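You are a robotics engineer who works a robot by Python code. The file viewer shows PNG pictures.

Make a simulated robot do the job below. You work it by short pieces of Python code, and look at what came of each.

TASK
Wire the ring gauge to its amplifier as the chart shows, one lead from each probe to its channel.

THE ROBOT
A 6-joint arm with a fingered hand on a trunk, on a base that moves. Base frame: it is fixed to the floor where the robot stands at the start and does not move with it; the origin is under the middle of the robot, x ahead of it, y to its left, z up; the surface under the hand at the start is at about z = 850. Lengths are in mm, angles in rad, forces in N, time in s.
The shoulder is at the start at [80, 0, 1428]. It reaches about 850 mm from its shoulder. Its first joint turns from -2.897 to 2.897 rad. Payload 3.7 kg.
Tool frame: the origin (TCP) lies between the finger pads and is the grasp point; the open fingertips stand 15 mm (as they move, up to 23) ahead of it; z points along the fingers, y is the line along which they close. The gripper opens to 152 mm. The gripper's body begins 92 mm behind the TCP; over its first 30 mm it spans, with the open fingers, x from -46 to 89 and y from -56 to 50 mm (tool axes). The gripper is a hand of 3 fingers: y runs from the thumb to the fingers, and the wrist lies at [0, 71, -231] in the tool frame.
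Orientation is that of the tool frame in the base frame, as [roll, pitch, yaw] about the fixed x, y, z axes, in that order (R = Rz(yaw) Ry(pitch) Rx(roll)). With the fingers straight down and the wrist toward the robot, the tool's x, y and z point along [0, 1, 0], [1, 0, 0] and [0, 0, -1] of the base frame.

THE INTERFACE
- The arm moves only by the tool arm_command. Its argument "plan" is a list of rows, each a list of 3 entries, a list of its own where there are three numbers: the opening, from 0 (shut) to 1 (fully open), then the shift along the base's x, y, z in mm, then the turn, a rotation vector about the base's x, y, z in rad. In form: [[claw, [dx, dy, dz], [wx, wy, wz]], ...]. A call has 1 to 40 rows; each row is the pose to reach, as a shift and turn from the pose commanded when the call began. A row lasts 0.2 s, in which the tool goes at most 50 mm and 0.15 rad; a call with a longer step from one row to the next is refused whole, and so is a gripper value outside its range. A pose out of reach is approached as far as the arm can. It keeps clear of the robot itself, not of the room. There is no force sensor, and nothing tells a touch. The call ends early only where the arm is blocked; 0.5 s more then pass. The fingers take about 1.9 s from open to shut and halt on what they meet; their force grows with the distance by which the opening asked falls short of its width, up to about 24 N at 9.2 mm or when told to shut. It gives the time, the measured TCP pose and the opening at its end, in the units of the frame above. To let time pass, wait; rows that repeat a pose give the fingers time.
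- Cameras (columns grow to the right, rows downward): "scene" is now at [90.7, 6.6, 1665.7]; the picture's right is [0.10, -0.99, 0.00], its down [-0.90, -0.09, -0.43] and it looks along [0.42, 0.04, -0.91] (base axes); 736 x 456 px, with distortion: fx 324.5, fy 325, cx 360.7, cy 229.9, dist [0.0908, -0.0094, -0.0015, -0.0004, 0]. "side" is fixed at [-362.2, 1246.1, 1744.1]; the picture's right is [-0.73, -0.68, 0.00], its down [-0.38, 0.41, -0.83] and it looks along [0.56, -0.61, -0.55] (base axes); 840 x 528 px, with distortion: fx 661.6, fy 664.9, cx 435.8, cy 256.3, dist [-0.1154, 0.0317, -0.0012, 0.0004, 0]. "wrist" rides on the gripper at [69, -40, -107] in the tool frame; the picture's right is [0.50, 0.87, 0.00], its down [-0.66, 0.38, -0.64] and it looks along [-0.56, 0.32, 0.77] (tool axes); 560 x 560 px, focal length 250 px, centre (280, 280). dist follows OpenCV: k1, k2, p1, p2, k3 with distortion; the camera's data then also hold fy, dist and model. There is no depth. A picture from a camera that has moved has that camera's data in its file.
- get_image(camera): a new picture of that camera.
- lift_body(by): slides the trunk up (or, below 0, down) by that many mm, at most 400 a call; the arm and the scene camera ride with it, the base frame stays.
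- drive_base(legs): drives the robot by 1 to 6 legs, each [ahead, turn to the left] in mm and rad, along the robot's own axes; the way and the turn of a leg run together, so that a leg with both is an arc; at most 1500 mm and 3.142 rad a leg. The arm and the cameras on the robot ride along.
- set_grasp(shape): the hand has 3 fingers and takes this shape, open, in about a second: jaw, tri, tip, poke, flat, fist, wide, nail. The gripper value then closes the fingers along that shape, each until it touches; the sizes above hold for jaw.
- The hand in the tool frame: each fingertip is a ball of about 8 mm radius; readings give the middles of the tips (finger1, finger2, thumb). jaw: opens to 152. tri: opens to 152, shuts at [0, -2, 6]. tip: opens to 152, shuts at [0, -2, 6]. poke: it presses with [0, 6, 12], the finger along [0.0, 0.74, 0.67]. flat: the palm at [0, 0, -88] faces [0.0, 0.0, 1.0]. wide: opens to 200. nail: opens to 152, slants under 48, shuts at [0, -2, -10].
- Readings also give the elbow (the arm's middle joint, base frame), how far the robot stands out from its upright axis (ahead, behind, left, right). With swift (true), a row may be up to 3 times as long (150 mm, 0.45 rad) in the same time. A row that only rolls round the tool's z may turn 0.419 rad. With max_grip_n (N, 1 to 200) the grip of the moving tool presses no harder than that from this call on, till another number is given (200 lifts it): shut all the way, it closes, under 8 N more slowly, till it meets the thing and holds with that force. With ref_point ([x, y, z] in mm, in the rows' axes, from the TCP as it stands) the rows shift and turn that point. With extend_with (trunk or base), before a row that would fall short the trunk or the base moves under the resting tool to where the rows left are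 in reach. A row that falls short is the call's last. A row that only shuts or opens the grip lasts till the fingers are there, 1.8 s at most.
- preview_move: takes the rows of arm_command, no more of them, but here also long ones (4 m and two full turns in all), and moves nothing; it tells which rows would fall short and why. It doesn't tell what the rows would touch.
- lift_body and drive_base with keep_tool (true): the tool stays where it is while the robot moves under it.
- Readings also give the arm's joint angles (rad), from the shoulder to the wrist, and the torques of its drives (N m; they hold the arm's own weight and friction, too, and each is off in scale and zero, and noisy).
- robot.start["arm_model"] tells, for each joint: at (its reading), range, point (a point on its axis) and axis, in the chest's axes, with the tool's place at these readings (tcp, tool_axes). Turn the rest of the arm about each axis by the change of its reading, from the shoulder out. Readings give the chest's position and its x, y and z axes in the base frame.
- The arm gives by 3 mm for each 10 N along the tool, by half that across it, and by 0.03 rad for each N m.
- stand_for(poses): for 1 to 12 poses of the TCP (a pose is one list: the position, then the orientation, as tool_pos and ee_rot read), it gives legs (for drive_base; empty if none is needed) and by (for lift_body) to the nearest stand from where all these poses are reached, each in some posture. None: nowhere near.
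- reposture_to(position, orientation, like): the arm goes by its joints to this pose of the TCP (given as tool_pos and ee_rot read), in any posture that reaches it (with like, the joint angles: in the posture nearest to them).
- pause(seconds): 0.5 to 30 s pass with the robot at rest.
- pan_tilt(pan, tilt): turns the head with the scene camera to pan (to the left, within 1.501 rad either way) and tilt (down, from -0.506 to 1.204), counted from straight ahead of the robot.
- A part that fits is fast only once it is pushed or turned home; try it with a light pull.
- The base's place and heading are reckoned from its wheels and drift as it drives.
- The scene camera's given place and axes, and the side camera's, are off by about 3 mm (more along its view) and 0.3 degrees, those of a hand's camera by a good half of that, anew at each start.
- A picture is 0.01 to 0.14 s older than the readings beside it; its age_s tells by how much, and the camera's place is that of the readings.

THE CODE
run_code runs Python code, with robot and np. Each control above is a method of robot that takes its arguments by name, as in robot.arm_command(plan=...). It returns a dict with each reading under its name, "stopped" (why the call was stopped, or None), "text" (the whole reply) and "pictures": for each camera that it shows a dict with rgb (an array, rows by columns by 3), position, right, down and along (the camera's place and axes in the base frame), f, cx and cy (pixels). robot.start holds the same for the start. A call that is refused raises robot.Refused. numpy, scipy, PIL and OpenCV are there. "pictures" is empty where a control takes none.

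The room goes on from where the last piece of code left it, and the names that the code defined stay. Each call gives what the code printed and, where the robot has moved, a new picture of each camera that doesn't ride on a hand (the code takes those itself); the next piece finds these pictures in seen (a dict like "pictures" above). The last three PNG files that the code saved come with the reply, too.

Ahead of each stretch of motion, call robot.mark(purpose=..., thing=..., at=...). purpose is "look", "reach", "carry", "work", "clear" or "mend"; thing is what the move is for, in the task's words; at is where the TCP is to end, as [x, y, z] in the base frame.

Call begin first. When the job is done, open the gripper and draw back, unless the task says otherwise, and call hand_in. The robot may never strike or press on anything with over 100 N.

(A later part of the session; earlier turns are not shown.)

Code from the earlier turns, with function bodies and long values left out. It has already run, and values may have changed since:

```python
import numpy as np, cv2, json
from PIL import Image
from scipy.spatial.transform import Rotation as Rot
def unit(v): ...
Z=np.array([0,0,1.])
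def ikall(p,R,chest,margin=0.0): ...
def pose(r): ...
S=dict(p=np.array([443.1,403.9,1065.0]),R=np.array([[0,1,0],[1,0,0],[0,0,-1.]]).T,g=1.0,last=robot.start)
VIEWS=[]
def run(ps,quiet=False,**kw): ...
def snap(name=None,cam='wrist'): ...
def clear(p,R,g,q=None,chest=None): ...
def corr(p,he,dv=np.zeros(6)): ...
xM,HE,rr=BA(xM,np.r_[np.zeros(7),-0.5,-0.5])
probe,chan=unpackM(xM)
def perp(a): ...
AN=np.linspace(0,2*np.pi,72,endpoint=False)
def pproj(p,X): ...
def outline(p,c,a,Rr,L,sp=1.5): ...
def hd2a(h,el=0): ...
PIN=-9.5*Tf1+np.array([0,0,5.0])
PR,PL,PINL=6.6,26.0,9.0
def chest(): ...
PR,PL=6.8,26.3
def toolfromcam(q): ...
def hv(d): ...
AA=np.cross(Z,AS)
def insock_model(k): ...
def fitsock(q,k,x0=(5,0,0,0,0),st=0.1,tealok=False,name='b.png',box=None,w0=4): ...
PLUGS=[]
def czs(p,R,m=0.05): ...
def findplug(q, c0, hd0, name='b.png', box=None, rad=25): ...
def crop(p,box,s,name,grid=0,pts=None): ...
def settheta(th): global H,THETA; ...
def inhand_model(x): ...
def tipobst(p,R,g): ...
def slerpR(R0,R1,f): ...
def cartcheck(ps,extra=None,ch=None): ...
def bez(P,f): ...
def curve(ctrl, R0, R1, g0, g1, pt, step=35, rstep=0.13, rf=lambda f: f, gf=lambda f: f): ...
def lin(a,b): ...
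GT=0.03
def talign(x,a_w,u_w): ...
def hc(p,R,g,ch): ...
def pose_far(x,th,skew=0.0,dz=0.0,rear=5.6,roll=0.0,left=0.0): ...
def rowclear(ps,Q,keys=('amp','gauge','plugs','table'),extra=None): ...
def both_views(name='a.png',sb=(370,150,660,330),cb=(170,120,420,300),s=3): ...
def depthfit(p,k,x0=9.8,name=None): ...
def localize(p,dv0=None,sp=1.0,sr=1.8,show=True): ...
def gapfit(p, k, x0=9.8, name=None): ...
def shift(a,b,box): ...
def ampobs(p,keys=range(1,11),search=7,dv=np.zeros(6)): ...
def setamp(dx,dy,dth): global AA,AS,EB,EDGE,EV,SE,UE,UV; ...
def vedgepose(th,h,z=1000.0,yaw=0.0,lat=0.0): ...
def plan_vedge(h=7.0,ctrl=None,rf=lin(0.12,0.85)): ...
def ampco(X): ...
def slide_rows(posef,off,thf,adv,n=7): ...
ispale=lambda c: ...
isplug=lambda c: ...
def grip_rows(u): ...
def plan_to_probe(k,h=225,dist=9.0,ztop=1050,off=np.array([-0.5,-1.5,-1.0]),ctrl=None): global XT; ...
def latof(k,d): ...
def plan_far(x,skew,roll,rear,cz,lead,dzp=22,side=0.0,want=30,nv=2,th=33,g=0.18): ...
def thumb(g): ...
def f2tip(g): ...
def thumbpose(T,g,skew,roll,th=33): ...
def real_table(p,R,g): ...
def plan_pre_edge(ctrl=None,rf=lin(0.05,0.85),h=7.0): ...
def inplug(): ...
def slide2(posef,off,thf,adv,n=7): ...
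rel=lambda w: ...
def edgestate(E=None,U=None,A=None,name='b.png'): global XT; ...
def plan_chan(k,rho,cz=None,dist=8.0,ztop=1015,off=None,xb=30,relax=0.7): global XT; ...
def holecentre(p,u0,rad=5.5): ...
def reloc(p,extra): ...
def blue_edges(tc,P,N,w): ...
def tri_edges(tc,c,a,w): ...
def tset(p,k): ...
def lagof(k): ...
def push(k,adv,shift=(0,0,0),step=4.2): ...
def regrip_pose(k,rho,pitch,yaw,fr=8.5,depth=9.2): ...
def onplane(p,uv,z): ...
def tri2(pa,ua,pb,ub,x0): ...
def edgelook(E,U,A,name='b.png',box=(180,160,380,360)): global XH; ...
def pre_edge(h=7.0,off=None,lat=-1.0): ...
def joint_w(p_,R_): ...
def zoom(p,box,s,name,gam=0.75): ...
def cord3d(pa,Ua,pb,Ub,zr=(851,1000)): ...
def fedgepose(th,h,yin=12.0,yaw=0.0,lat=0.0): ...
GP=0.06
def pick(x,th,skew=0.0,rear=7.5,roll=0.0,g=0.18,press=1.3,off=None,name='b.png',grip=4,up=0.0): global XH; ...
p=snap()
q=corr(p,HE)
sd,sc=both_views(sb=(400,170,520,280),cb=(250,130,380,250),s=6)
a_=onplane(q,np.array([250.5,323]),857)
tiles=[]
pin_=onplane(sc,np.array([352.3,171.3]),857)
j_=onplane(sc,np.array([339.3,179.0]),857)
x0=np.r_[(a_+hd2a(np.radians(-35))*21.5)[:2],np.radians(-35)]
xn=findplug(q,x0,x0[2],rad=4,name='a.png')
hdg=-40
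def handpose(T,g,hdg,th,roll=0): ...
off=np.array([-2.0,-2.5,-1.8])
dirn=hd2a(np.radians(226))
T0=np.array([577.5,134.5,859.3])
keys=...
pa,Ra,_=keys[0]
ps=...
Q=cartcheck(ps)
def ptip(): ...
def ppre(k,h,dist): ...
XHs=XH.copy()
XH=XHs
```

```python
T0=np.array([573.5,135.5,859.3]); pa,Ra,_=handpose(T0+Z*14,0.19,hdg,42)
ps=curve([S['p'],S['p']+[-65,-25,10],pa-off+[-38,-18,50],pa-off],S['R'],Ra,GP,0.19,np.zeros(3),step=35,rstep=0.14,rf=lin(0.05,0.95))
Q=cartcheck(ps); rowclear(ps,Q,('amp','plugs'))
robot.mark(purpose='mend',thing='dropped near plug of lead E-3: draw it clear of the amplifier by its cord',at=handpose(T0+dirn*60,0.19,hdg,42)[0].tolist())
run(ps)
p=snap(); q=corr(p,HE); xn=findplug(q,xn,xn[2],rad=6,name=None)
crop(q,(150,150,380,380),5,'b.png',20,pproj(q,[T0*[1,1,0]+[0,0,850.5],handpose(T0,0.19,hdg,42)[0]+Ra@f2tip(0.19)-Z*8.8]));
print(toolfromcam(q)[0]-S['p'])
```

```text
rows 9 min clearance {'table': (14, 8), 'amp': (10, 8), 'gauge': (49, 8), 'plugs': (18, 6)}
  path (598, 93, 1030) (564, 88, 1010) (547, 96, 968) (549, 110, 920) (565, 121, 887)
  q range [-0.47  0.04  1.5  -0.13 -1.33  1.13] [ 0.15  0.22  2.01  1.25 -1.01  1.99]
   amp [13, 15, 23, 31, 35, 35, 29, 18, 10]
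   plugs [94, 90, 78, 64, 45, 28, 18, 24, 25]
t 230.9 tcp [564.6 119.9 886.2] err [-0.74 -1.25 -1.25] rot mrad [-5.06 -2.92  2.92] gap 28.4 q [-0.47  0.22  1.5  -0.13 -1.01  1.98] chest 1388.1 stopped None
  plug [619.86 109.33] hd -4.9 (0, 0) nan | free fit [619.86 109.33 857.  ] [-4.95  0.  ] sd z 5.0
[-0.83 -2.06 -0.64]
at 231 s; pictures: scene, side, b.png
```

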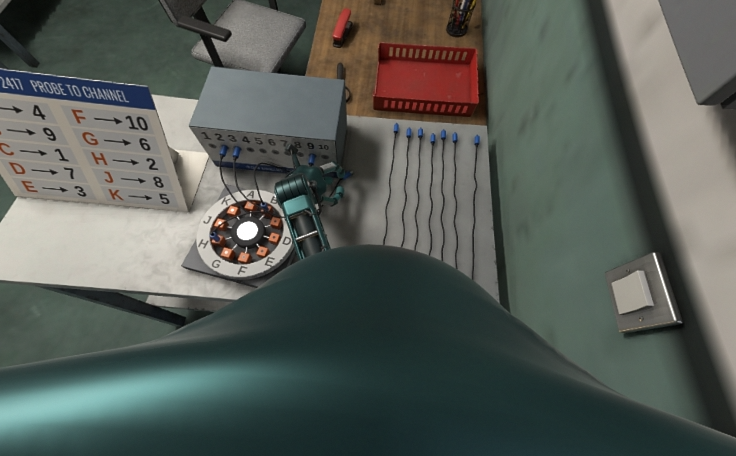

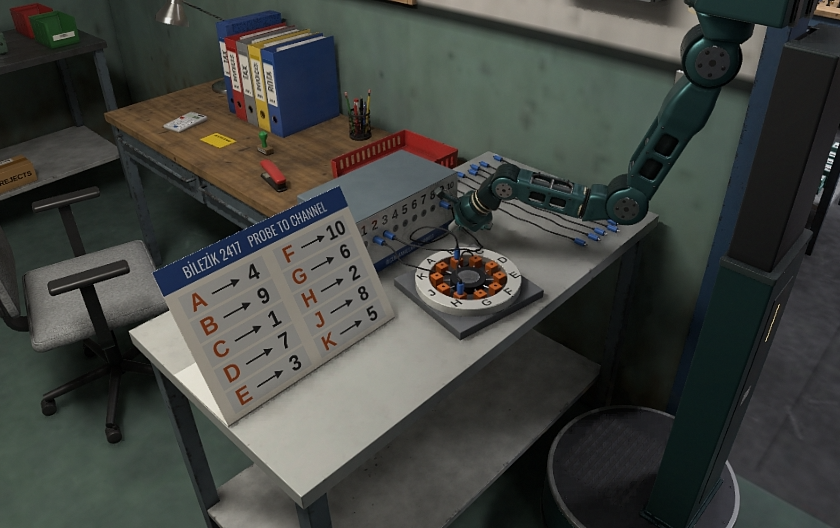

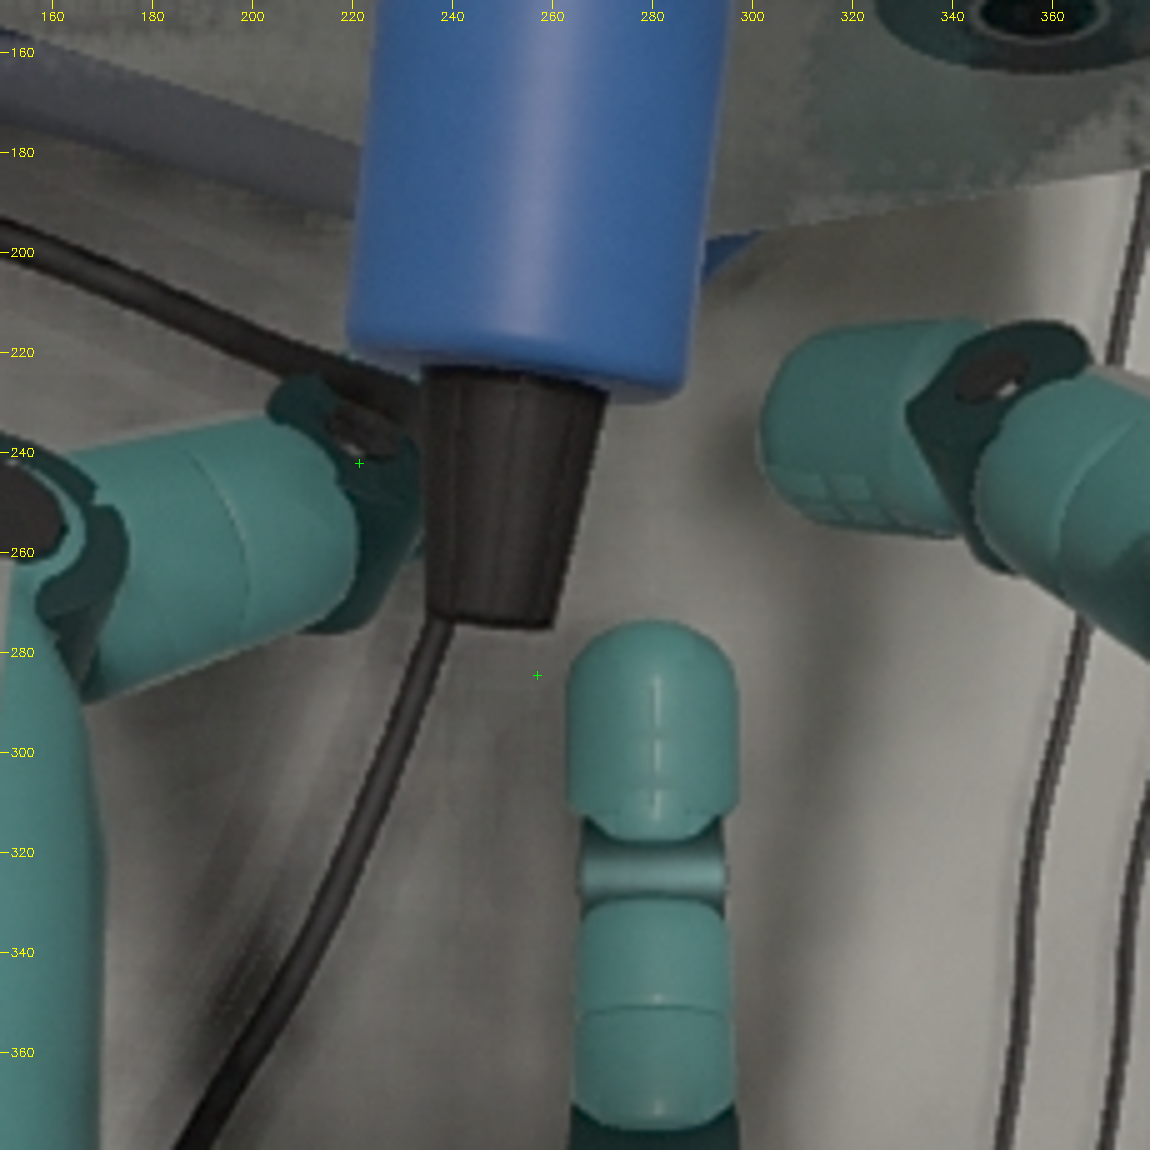

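```python
print('ch9:'); PLUGS.remove(9); localize(p); PLUGS.append(9); depthfit(p,9)
off=np.array([-0.8,-1.8,-1.0])
wp=[T0+Z*6+dirn*0,T0+dirn*1.5,T0+dirn*10,T0+dirn*23,T0+dirn*38,T0+dirn*52,T0+dirn*60,T0+dirn*61+Z*6+hd2a(np.radians(hdg))*8,T0+dirn*58+Z*14+hd2a(np.radians(hdg))*24]
ps=[(handpose(T,0.19,hdg,42)[0]-off,Ra,0.19) for T in wp]
Q=cartcheck(ps); rowclear(ps,Q,('amp','plugs','gauge'))
run(ps)
p=snap(); q=corr(p,HE); xn=findplug(q,np.array([570,57.]),np.radians(-44),rad=24)
```

```text
ch9:
  loc [10] dv [-0.65 -0.15 -0.28  0.03  0.12 -0.14] maxres 0.01
  socket 9 depth 8.83 tilt [ 0.44 -0.45] off [-0.24  0.22] [329, 45, 33] mad 0.21
rows 9 min clearance {'table': (-1, 1), 'amp': (12, 0), 'gauge': (28, 5), 'plugs': (22, 3)}
  path (564, 120, 878) (557, 113, 872) (537, 93, 872) (522, 77, 872) (542, 63, 886)
  q range [-0.47  0.05  1.46 -0.13 -1.04  1.84] [-0.35  0.22  1.68 -0.03 -0.96  1.99]
   amp [11, 12, 18, 27, 38, 48, 53, 48, 33]
   plugs [31, 26, 23, 21, 22, 28, 32, 34, 36]
   gauge [43, 40, 38, 33, 29, 28, 29, 38, 55]
t 233.0 tcp [541.6  60.2 886.2] err [-0.64 -3.1  -0.45] rot mrad [-2.87  3.13 -3.13] gap 28.0 q [-0.34  0.09  1.68 -0.03 -1.05  1.83] chest 1388.1 stopped None
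  plug [571.8   76.13] hd 42.0 (96, 0) 0.355 | free fit [572.39  75.88 855.97] [39.85 -4.52] sd z 0.7
at 233 s; pictures: scene, side, b.png
```

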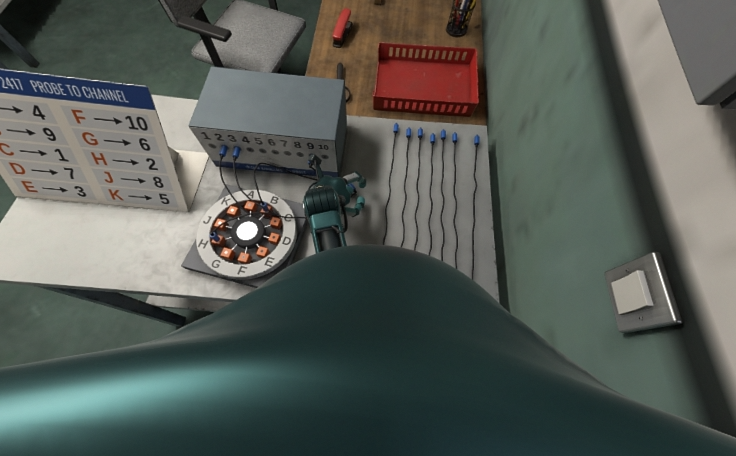

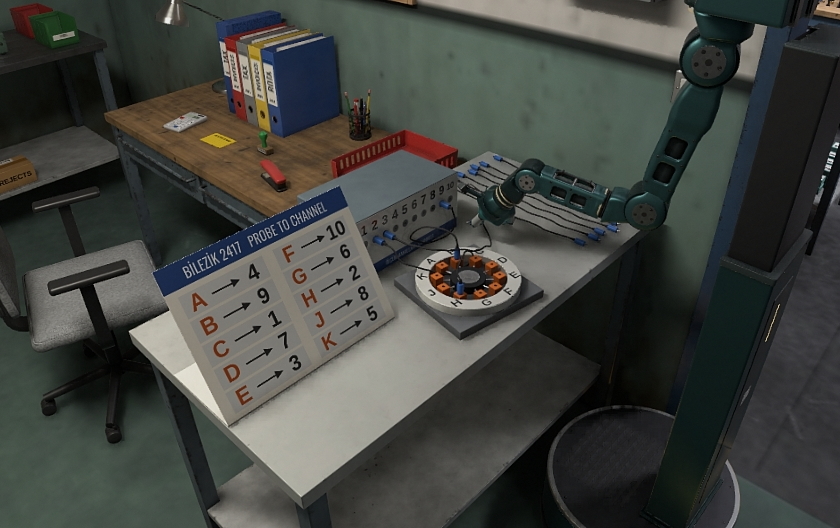

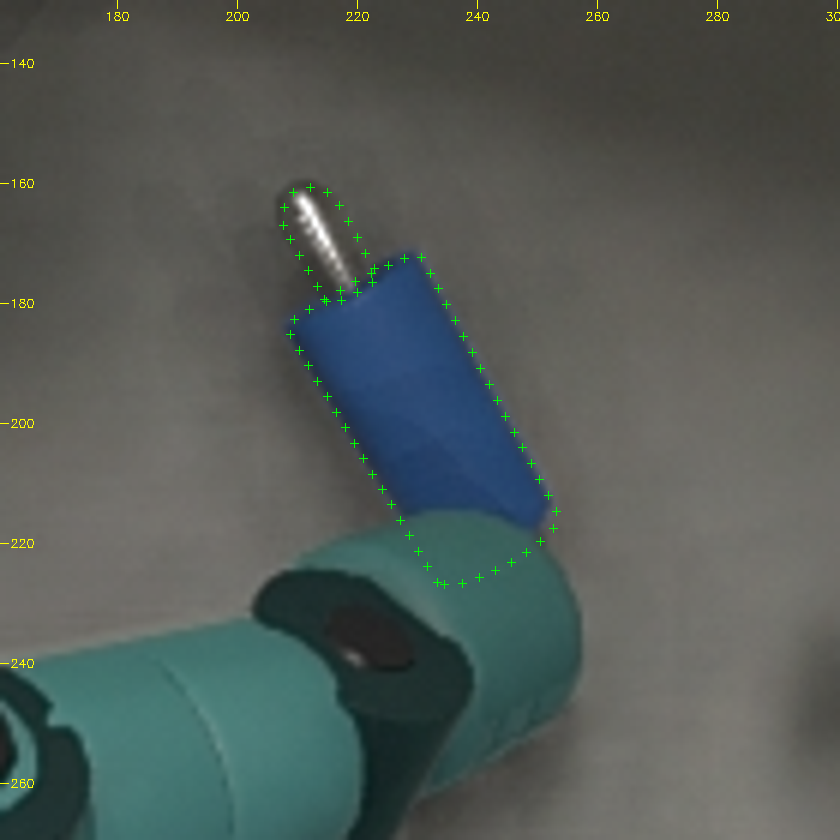

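```python
v9=VIEWS[-2]
settheta(37); pp,Rp=pose_far(xn,37,-8,15,7.6,0); off=np.array([-1.0,-2.5,-1.0])
ps=curve([S['p'],0.5*(S['p']+pp-off)+Z*22,pp-off],S['R'],Rp,0.19,0.19,np.zeros(3),step=30,rstep=0.145)
Q=cartcheck(ps); rowclear(ps,Q,('amp','table')); print(np.round(Q[:,4],2))
robot.mark(purpose='reach',thing='near plug of lead E-3',at=pose_far(xn,37,-8,0,7.6,0)[0].tolist())
run(ps)
p=snap(); xn=findplug(corr(p,HE),xn,xn[2],rad=8)
PLUGS.remove(9); localize(v9); PLUGS.append(9); gapfit(v9,9,x0=9.2)
qq=corr(v9,HE,v9['dv']); c,a=insock_model(9)(np.array([9.85,0,0,0,0.])); e1,e2=perp(AA)
crop(qq,(190,40,340,290),4,'a.png',20,np.vstack([outline(qq,c,a,PR,PL,6)[0],pproj(qq,[chan[9]+9*(np.cos(t)*e1+np.sin(t)*e2) for t in AN[::2]])]));
```

```text
rows 10 min clearance {'table': (13, 9), 'amp': (23, 9), 'gauge': (55, 1), 'plugs': (40, 0)}
  path (543, 64, 889) (550, 66, 895) (556, 69, 897) (562, 72, 895) (568, 75, 888)
  q range [-0.32  0.04  1.35  0.05 -1.7   0.08] [ 0.17  0.29  1.75  0.77 -1.05  1.71]
   amp [40, 45, 44, 43, 42, 38, 34, 29, 25, 23]
   table [15, 19, 21, 23, 23, 22, 21, 18, 14, 12]
[-1.05 -1.08 -1.13 -1.21 -1.3  -1.39 -1.49 -1.59 -1.67 -1.7 ]
t 235.5 tcp [567.3  73.2 884.8] err [-2.81 -2.68 -1.6 ] rot mrad [-2.81  0.03  6.37] gap 27.9 q [ 0.17  0.29  1.35  0.77 -1.71  0.07] chest 1388.1 stopped None
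  plug [572.92  76.91] hd 43.0 (61, 22) 0.101 | free fit [575.11  76.6  854.47] [44.16  1.87] sd z 0.7
  loc [10] dv [-0.65 -0.15 -0.28  0.03  0.12 -0.14] maxres 0.01
  disc edges 85 dv [-0.49 -0.16 -0.39 -0.43  0.16 -1.61]
  socket 9 depth 8.94 tilt [ 0.54 -0.46] off [-0.17  0.14] [330, 46, 35] mad 0.20
at 235 s; pictures: scene, side, b.png, a.png
```

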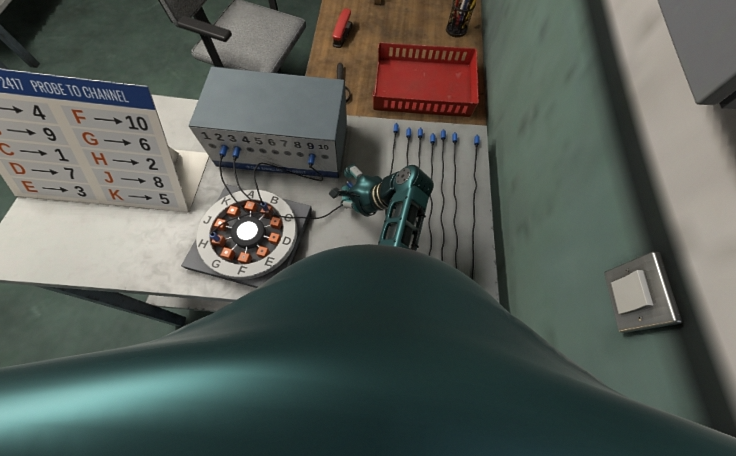

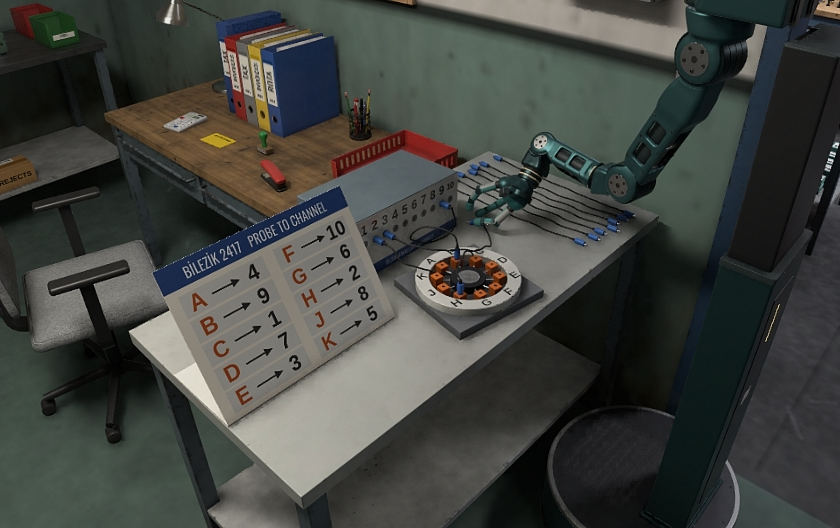

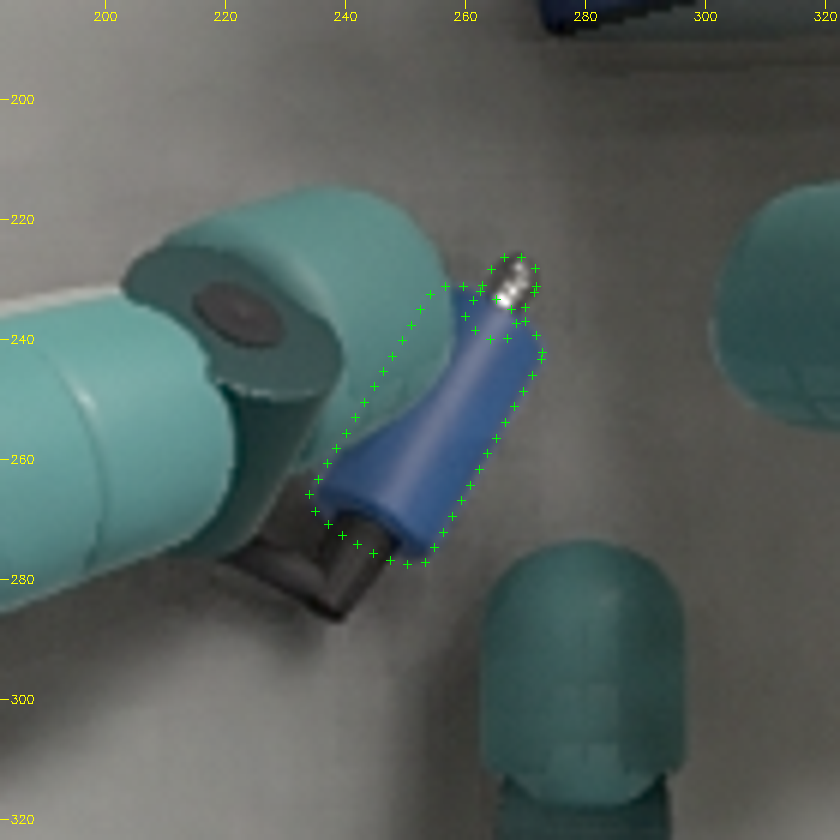

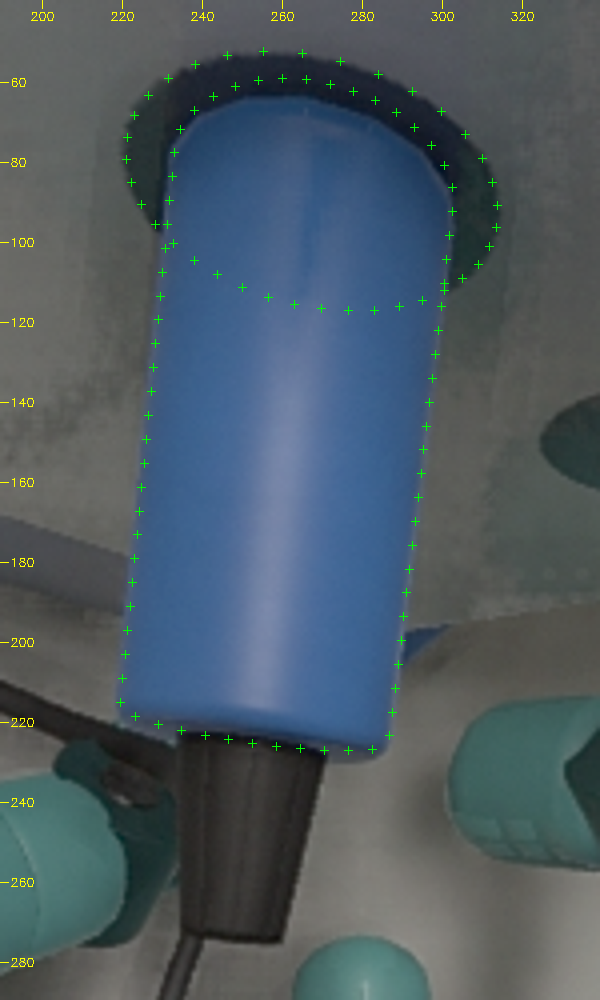

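```python
print('GP',GP,'GT',GT,'PIN',PIN,'PL',PL,'PR',PR,'PINL',PINL,'xn',xn,S['p'],S['g'],THETA)
p=snap('a.png')
```

```text
GP 0.06 GT 0.03 PIN [-8.23 -4.75  5.  ] PL 26.3 PR 6.8 PINL 9.0 xn [572.92  76.91   0.75] [570.11  75.88 886.4 ] 0.19 37
at 235 s; pictures: a.png
```

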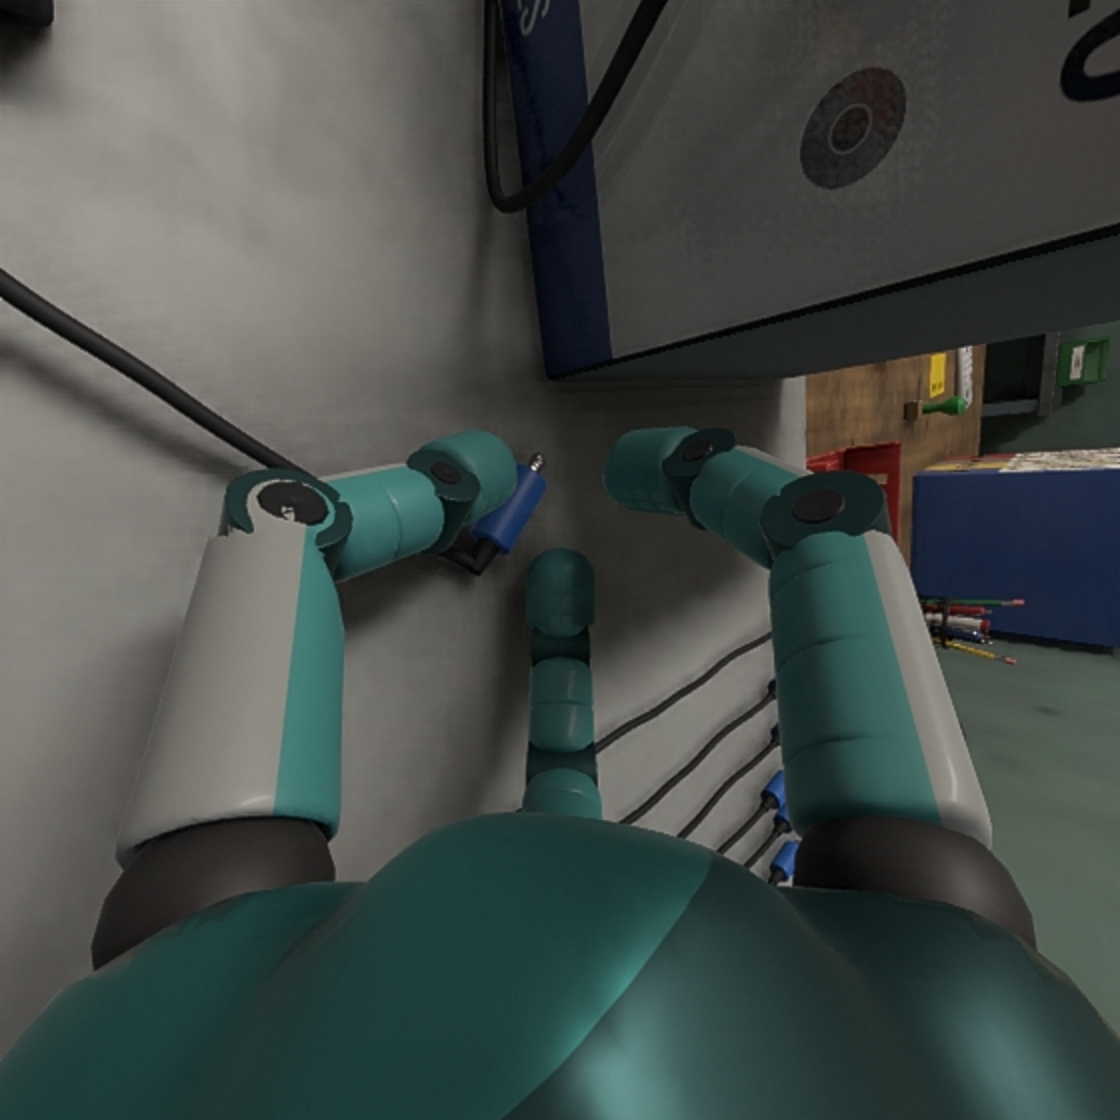

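```python
snap('s.png','scene'); snap('d.png','side')
```

```text
at 235 s; pictures: s.png, d.png
```

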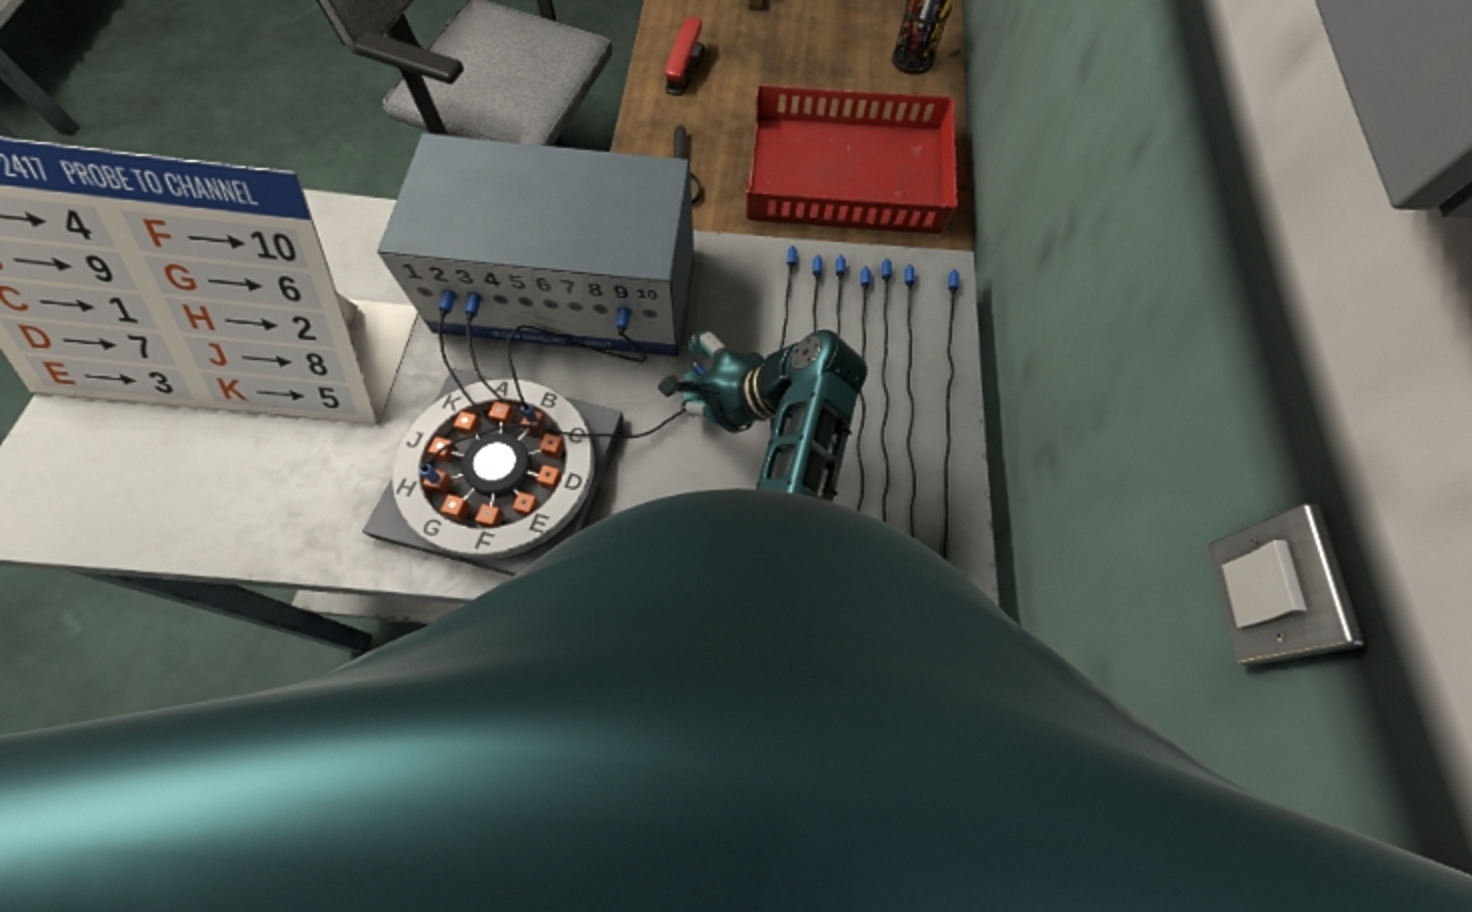

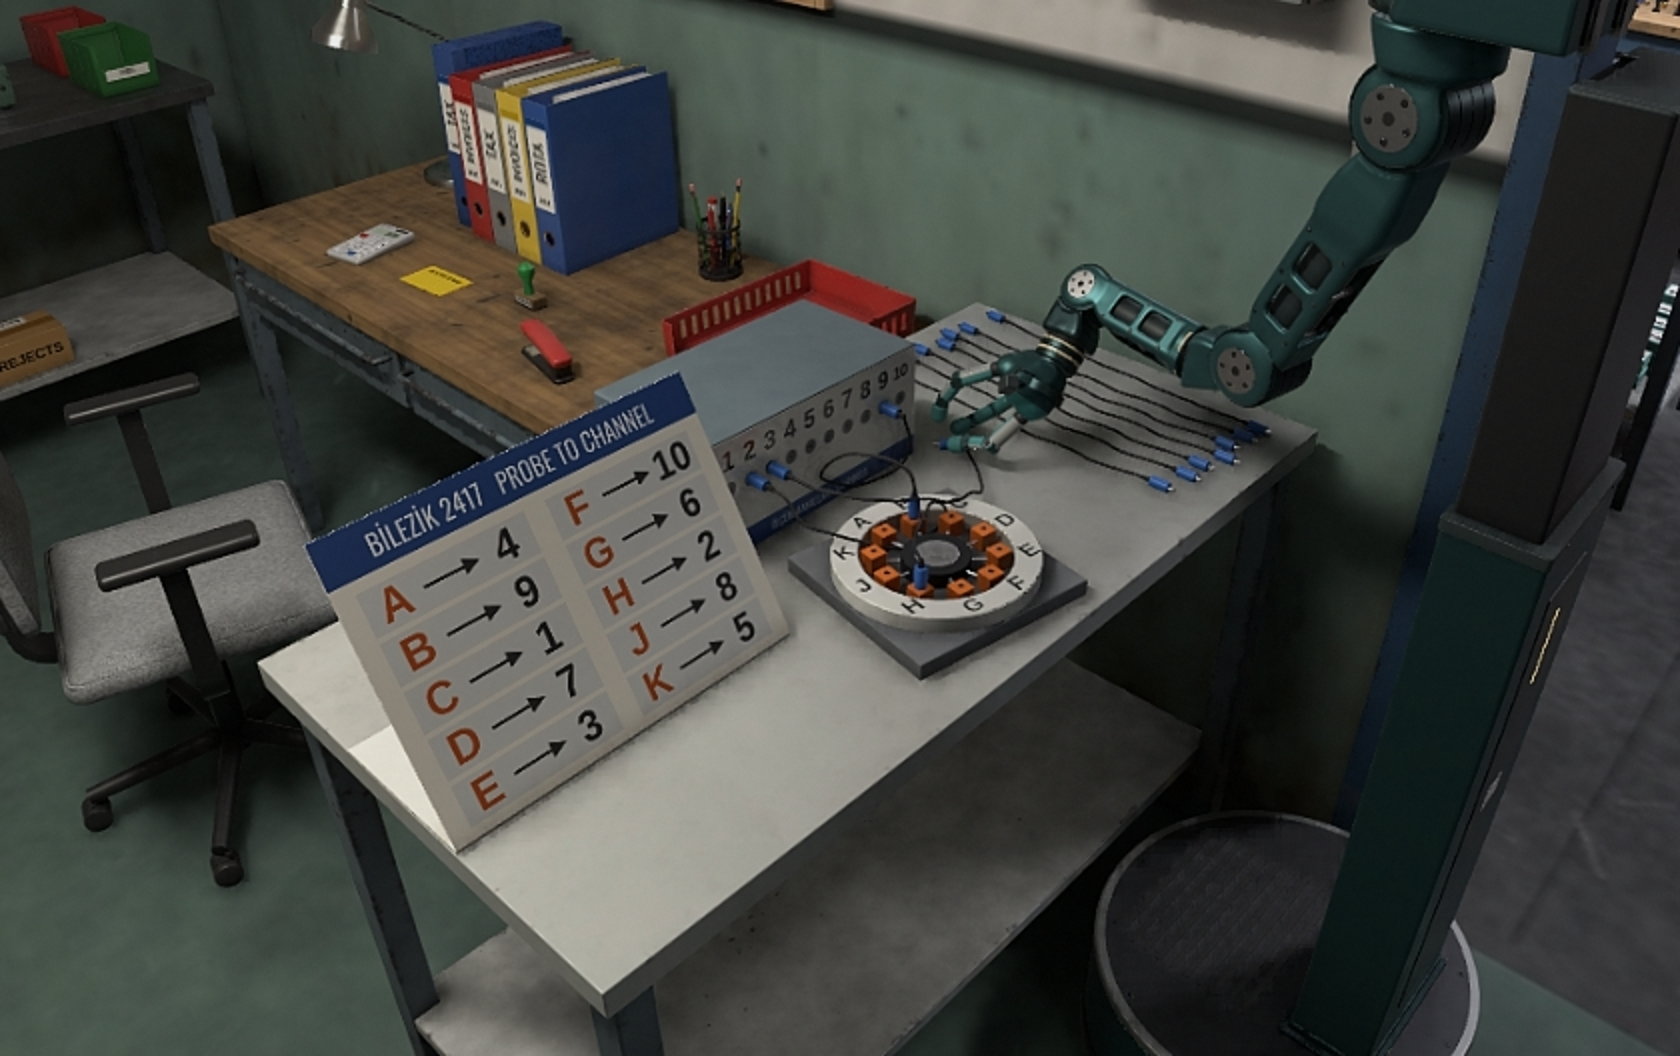

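```python
p=snap(); xn=findplug(corr(p,HE),xn,xn[2],rad=4,name='a.png')
pg,Rg=pose_far(xn,37,-8,0,7.6)
robot.mark(purpose='reach',thing='free plug of lead E-3',at=pg.tolist())
pick(xn,37,skew=-8,rear=7.6,grip=6,up=10)
snap('c.png')
```

```text
plug [572.96  76.93] hd 42.9 (60, 23) 0.111 | free fit [574.68  76.65 854.98] [43.66  1.23] sd z 0.7
{'table': -3.1, 'amp': 25.2} off [-2.21 -2.66 -1.51]
t 237.4 tcp [569.8  74.1 880.5] err [-2.72 -2.69 -0.11] rot mrad [-3.93 -0.52 -1.39] gap 20.6 q [ 0.17  0.3   1.31  0.76 -1.69  0.04] chest 1386.9 stopped None
  radii [14.5 15.6 16.1] [4.3 5.  4.9]
  plug [ 8.09  0.79 -3.5 ] [ 5.76 -3.7 ] (55, 8) 0.099 | at tip plane: t -13.0 s -0.2 from rear 2.9 tilt to z 33.7
  along, up [8.3 3. ]
at 237 s; pictures: scene, side, a.png, b.png, c.png
```

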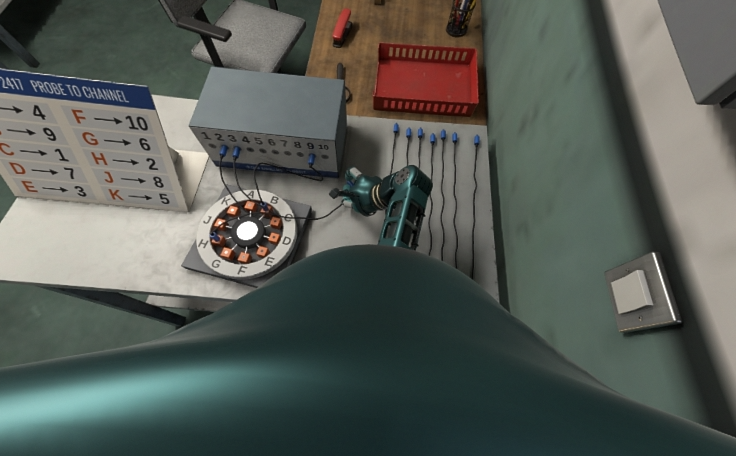

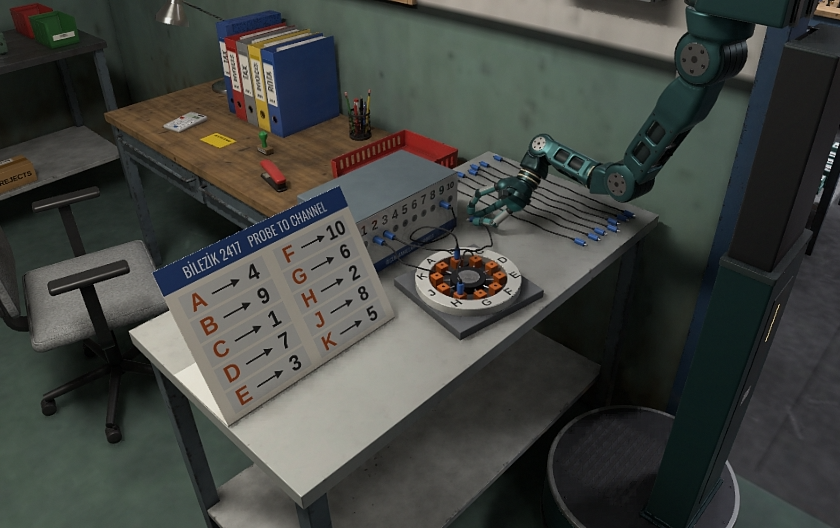

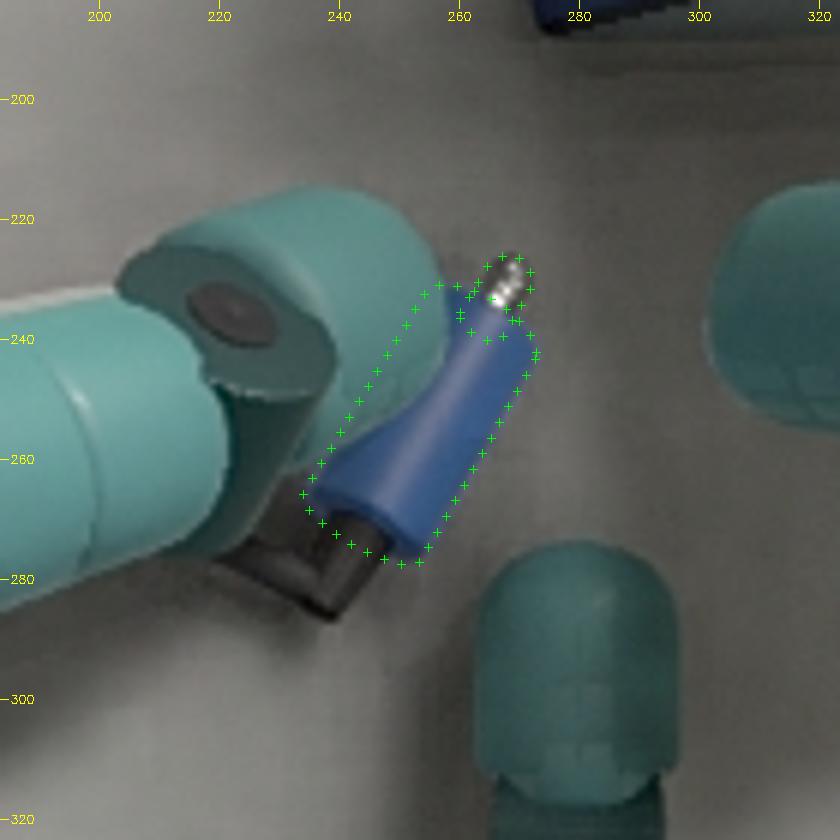

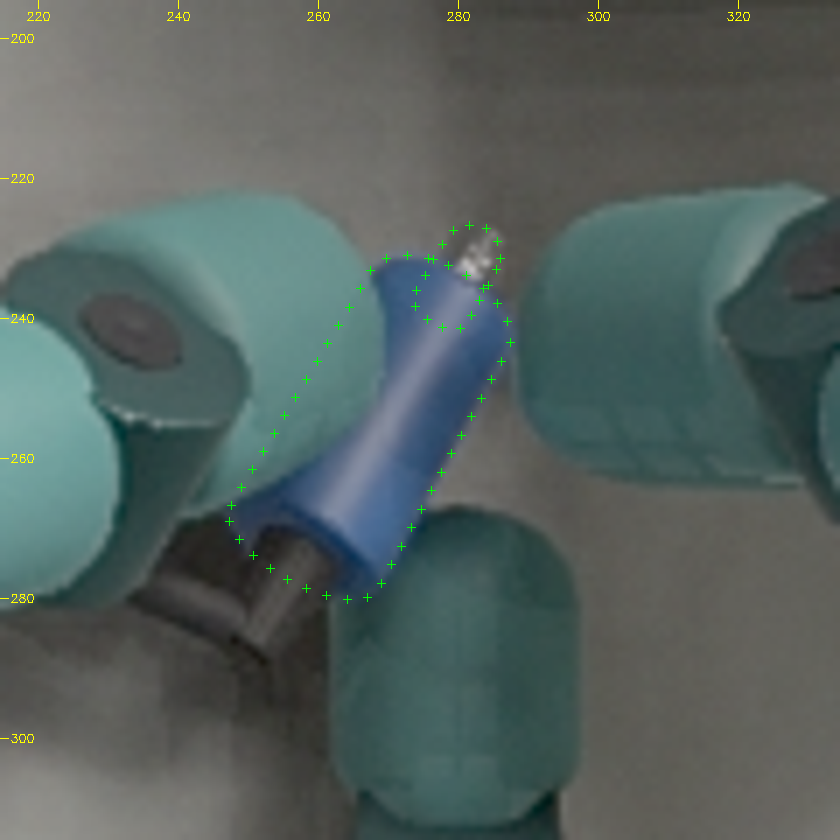

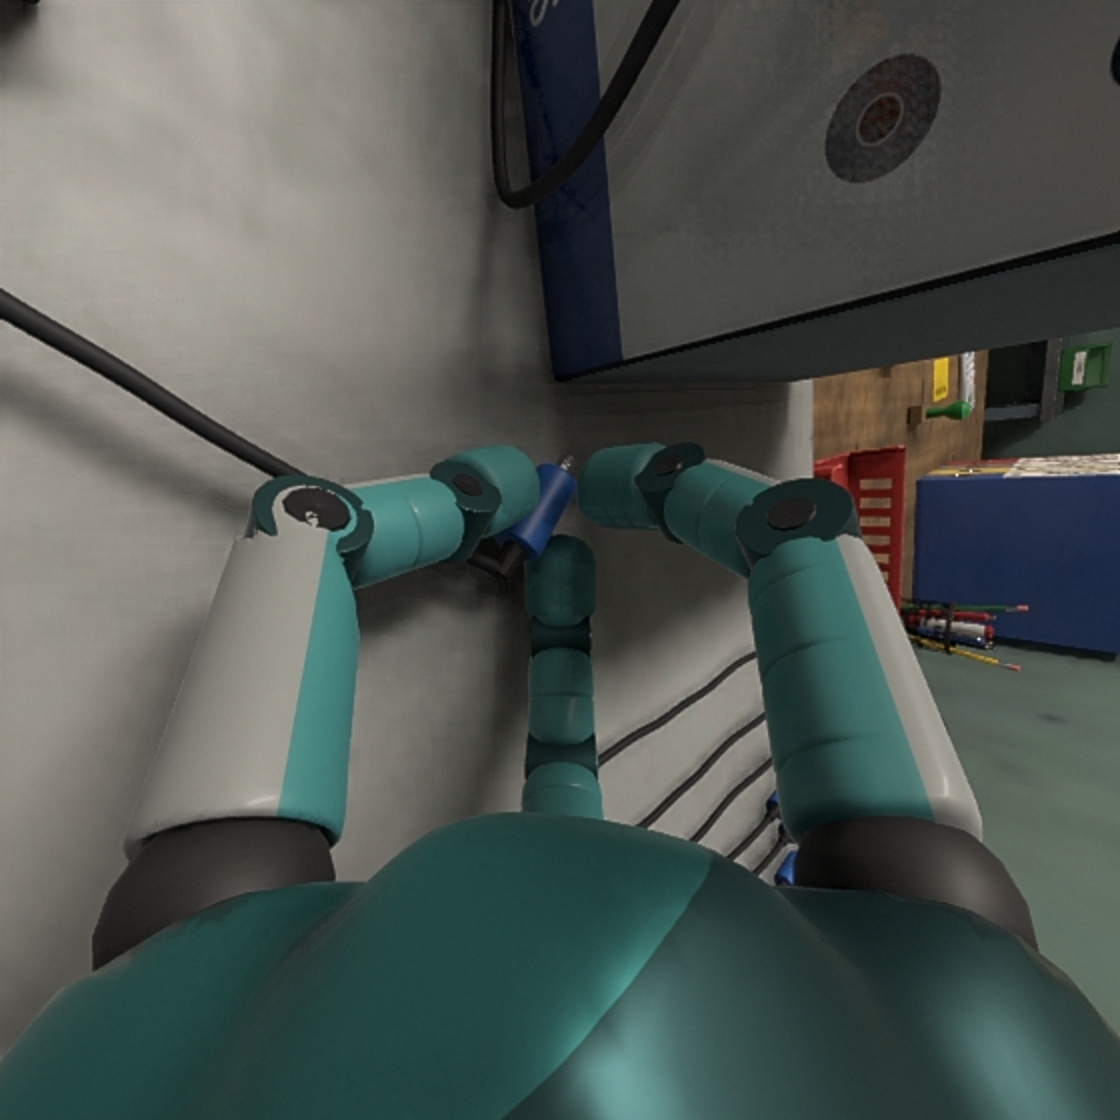

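```python
for h in (225,240,255,270,285,300,315,330):
    pk,Rk=ppre('E',h,8)
    print(h,pk,[ (np.round(q,2)) for q in ikall(pk,Rk,chest())],{k:round(v) for k,v in clear(pk,Rk,GP).items() if v<40})
print(XH,THETA)
```

```text
225 [337.01 254.04 933.23] [array([-0.94, -0.25,  2.2 , -0.67, -1.15, -1.75])] {'gauge': 15}
240 [339.97 252.04 933.23] [array([-0.71, -0.26,  2.21, -0.25, -0.95, -2.21])] {'gauge': 15}
255 [343.34 250.89 933.23] [array([-0.51, -0.21,  2.17,  0.24, -0.96, -2.75])] {'gauge': 15}
270 [346.89 250.64 933.23] [] {'gauge': 15}
285 [350.39 251.32 933.23] [array([-0.31,  0.01,  1.95,  0.81, -1.3 ,  2.9 ])] {'gauge': 15}
300 [353.59 252.88 933.23] [array([-0.3 ,  0.14,  1.79,  0.94, -1.48,  2.71])] {'gauge': 15}
315 [356.28 255.22 933.23] [array([-0.32,  0.27,  1.61,  1.02, -1.64,  2.54])] {'gauge': 15}
330 [358.27 258.18 933.23] [array([-0.36,  0.4 ,  1.41,  1.06, -1.79,  2.37])] {'gauge': 15}
[ 8.09  0.79 -3.5   0.1  -0.06] 37
at 237 s; pictures: none, as the robot has not moved
```

```python
for h in (285,300,315,330,345,0):
    R0=talign(np.array([0,0,8,0,0.]),-Z,hv(h)); pv=probe['E']+Z*(PINL+PL-5.5-8.5)-R0@np.array([0,0,5.0])
    print(h,[np.round(q,2) for q in ikall(pv,R0,chest())])
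pk,Rk=ppre('E',315,9); 
off=np.array([-1.5,-2.0,-1.0]); pk=pk-off
p0,R0=S['p'].copy(),S['R'].copy(); pin0=p0+R0@PIN; pin1=pk+Rk@PIN
print(pin0,pin1,np.degrees(Rot.from_matrix(Rk@R0.T).as_rotvec()))
ctrl=[pin0,pin0+[-25,0,45],np.array([450,110,950.]),np.array([365,215,985.]),pin1+Z*25,pin1]
ps=curve(ctrl,R0,Rk,GP,GP,PIN,step=32,rstep=0.135,rf=lin(0.03,0.85))
Q=cartcheck(ps,tipobst); rowclear(ps,Q,('amp','tip','gauge','plugs','table'),tipobst); print(np.round(Q[:,4],2),np.round(Q[:,5],2))
tip,a=ptip()
for p,R,g in ps: print(np.round(p+R@PIN),np.round(R@a,2),np.round(R@hv(30),2))
```

```text
285 []
300 [array([-0.72,  0.09,  2.02,  0.21, -1.43,  2.86])]
315 [array([-0.67,  0.11,  1.99,  0.39, -1.51,  2.6 ])]
330 [array([-0.63,  0.15,  1.94,  0.55, -1.62,  2.36])]
345 [array([-0.6 ,  0.19,  1.88,  0.66, -1.75,  2.14])]
0 [array([-0.59,  0.24,  1.81,  0.74, -1.89,  1.94])]
[571.1   75.81 870.01] [349.81 264.34 936.26] [  0.15  92.66 -64.55]
rows 17 min clearance {'table': (20, 0), 'amp': (29, 0), 'gauge': (17, 16), 'plugs': (59, 16), 'tip': (15, 16)}
  path (565, 77, 890) (541, 85, 912) (509, 102, 931) (473, 127, 947) (437, 157, 958) (407, 188, 963) (383, 217, 962) (366, 239, 956) (357, 257, 935)
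  q range [-0.32  0.25  1.38  0.77 -1.99  0.13] [ 0.16  0.29  1.86  1.03 -1.64  2.57]
   amp [29, 33, 40, 49, 57, 67, 79, 93, 99, 99, 99, 99, 99, 99, 93, 93, 95]
   tip [29, 36, 46, 54, 61, 68, 70, 69, 55, 44, 41, 41, 40, 38, 35, 27, 15]
   gauge [83, 82, 80, 78, 74, 73, 72, 62, 55, 54, 52, 49, 47, 43, 38, 28, 16]
   plugs [81, 77, 73, 71, 69, 70, 75, 84, 93, 90, 84, 81, 80, 79, 77, 72, 59]
   table [20, 31, 41, 51, 60, 68, 76, 83, 89, 93, 95, 94, 92, 88, 83, 74, 61]
[-1.74 -1.81 -1.87 -1.92 -1.95 -1.98 -1.99 -1.99 -1.97 -1.95 -1.91 -1.87 -1.83 -1.78 -1.73 -1.68 -1.64] [0.13 0.34 0.55 0.75 0.96 1.17 1.37 1.56 1.74 1.91 2.06 2.2  2.32 2.42 2.52 2.57 2.54]
[564.  77. 880.] [ 0.77  0.63 -0.09] [0.53 0.33 0.78]
[552.  80. 892.] [ 0.8   0.57 -0.17] [0.63 0.29 0.72]
[538.  85. 903.] [ 0.82  0.51 -0.26] [0.72 0.24 0.65]
[521.  93. 913.] [ 0.82  0.45 -0.35] [0.8  0.18 0.57]
[503. 103. 923.] [ 0.81  0.39 -0.44] [0.87 0.12 0.48]
[484. 115. 932.] [ 0.79  0.33 -0.52] [0.92 0.05 0.38]
[465. 129. 940.] [ 0.75  0.27 -0.6 ] [ 0.96 -0.02  0.28]
[447. 144. 947.] [ 0.7   0.22 -0.68] [ 0.98 -0.09  0.17]
[429. 160. 953.] [ 0.64  0.17 -0.75] [ 0.98 -0.17  0.07]
[413. 176. 957.] [ 0.56  0.13 -0.82] [ 0.97 -0.24 -0.04]
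[398. 193. 960.] [ 0.48  0.09 -0.87] [ 0.94 -0.31 -0.14]
[385. 208. 962.] [ 0.39  0.06 -0.92] [ 0.89 -0.38 -0.24]
[374. 223. 961.] [ 0.29  0.03 -0.96] [ 0.83 -0.44 -0.33]
[365. 236. 960.] [ 0.19  0.01 -0.98] [ 0.76 -0.5  -0.42]
[358. 247. 956.] [ 0.08  0.   -1.  ] [ 0.67 -0.56 -0.49]
[352. 259. 949.] [ 0.  0. -1.] [ 0.59 -0.59 -0.55]
[350. 264. 936.] [ 0.  0. -1.] [ 0.59 -0.59 -0.55]
at 237 s; pictures: none, as the robot has not moved
```

```python
def curveR(ctrl,Rf,g0,g1,pt,step=35,rstep=0.13,gf=lambda f:f,e0=0.55,e1=0.45):
    F=np.linspace(0,1,200); at=lambda f:(lambda R:(bez(ctrl,f)-R@pt,R,g0+(g1-g0)*gf(f)))(Rf(f))
    Ps=[at(f) for f in F]
    ds=[max(np.linalg.norm(b[0]-a[0])/step,Rot.from_matrix(b[1]@a[1].T).magnitude()/rstep) for a,b in zip(Ps,Ps[1:])]
    cum=np.r_[0,np.cumsum(ds)]; L=cum[-1]; n=int(np.ceil(L+1)); v=np.ones(n); v[0]=e0; v[-1]=e1
    return [at(f) for f in np.interp(np.cumsum(v)/v.sum()*L,cum,F)]
def yawtilt(R0,R1,yaw,fy,ft):
    # turn about the vertical by yaw (deg) following fy, the rest of the turn following ft
    Rz=lambda d:Rot.from_euler('z',d,degrees=True).as_matrix(); Rm=Rz(-yaw)@R1
    return lambda f:Rz(yaw*fy(f))@slerpR(R0,Rm,ft(f))
Rf=yawtilt(R0,Rk,-82,lin(0.02,0.6),lin(0.05,0.75))
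ps=curveR(ctrl,Rf,GP,GP,PIN,step=32,rstep=0.14)
Q=cartcheck(ps,tipobst); rowclear(ps,Q,('amp','tip','gauge','plugs','table'),tipobst); print(np.round(Q[:,4],2),np.round(Q[:,5],2))
for p,R,g in ps: print(np.round(p+R@PIN),np.round(R@a,2),np.round(R@hv(30),2))
```

```text
rows 19 min clearance {'table': (20, 0), 'amp': (29, 0), 'gauge': (17, 18), 'plugs': (59, 18), 'tip': (15, 18)}
  path (566, 77, 889) (549, 82, 906) (526, 93, 922) (501, 108, 935) (474, 126, 946) (447, 147, 955) (421, 170, 960) (397, 195, 963) (373, 227, 958) (357, 257, 935)
  q range [-0.32  0.2   1.41  0.56 -1.96  0.13] [ 0.16  0.34  1.84  1.05 -1.64  2.57]
   amp [29, 32, 36, 42, 47, 52, 59, 67, 76, 85, 83, 81, 80, 79, 80, 80, 80, 93, 95]
   tip [28, 34, 40, 47, 52, 57, 62, 67, 71, 74, 71, 58, 48, 42, 40, 40, 38, 27, 15]
   gauge [80, 76, 75, 73, 72, 71, 70, 70, 68, 63, 56, 52, 50, 51, 48, 44, 40, 28, 16]
   plugs [81, 77, 73, 70, 68, 67, 68, 70, 75, 82, 88, 85, 81, 79, 76, 74, 74, 72, 59]
   table [19, 28, 36, 44, 52, 59, 66, 72, 78, 83, 87, 91, 93, 93, 92, 90, 85, 73, 61]
[-1.69 -1.7  -1.73 -1.77 -1.81 -1.85 -1.9  -1.93 -1.95 -1.96 -1.95 -1.94 -1.9  -1.86 -1.82 -1.79 -1.75 -1.68 -1.64] [0.13 0.35 0.56 0.77 0.97 1.17 1.36 1.54 1.71 1.88 2.03 2.18 2.31 2.43 2.52 2.56 2.57 2.57 2.54]
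[565.  76. 879.] [ 0.79  0.61 -0.06] [0.51 0.32 0.8 ]
[556.  78. 888.] [ 0.84  0.52 -0.14] [0.59 0.29 0.75]
[546.  82. 897.] [ 0.88  0.43 -0.22] [0.67 0.26 0.69]
[534.  86. 905.] [ 0.89  0.33 -0.31] [0.75 0.21 0.63]
[522.  92. 913.] [ 0.89  0.23 -0.39] [0.82 0.15 0.56]
[508. 100. 920.] [ 0.87  0.13 -0.47] [0.87 0.07 0.48]
[495. 108. 927.] [ 0.84  0.04 -0.55] [ 0.92 -0.01  0.4 ]
[480. 118. 934.] [ 0.79 -0.04 -0.62] [ 0.94 -0.11  0.32]
[466. 128. 940.] [ 0.72 -0.11 -0.68] [ 0.95 -0.21  0.24]
[452. 139. 945.] [ 0.64 -0.17 -0.75] [ 0.94 -0.3   0.15]
[439. 151. 950.] [ 0.56 -0.21 -0.8 ] [ 0.91 -0.4   0.06]
[425. 163. 954.] [ 0.47 -0.23 -0.85] [ 0.87 -0.49 -0.03]
[413. 176. 957.] [ 0.38 -0.24 -0.89] [ 0.81 -0.57 -0.11]
[402. 188. 959.] [ 0.29 -0.22 -0.93] [ 0.74 -0.64 -0.2 ]
[389. 203. 961.] [ 0.2  -0.17 -0.96] [ 0.68 -0.67 -0.3 ]
[376. 220. 962.] [ 0.1  -0.09 -0.99] [ 0.64 -0.64 -0.43]
[366. 235. 960.] [-0.  0. -1.] [ 0.59 -0.59 -0.55]
[352. 259. 948.] [-0.  0. -1.] [ 0.59 -0.59 -0.55]
[350. 264. 936.] [-0.  0. -1.] [ 0.59 -0.59 -0.55]
at 237 s; pictures: none, as the robot has not moved
```

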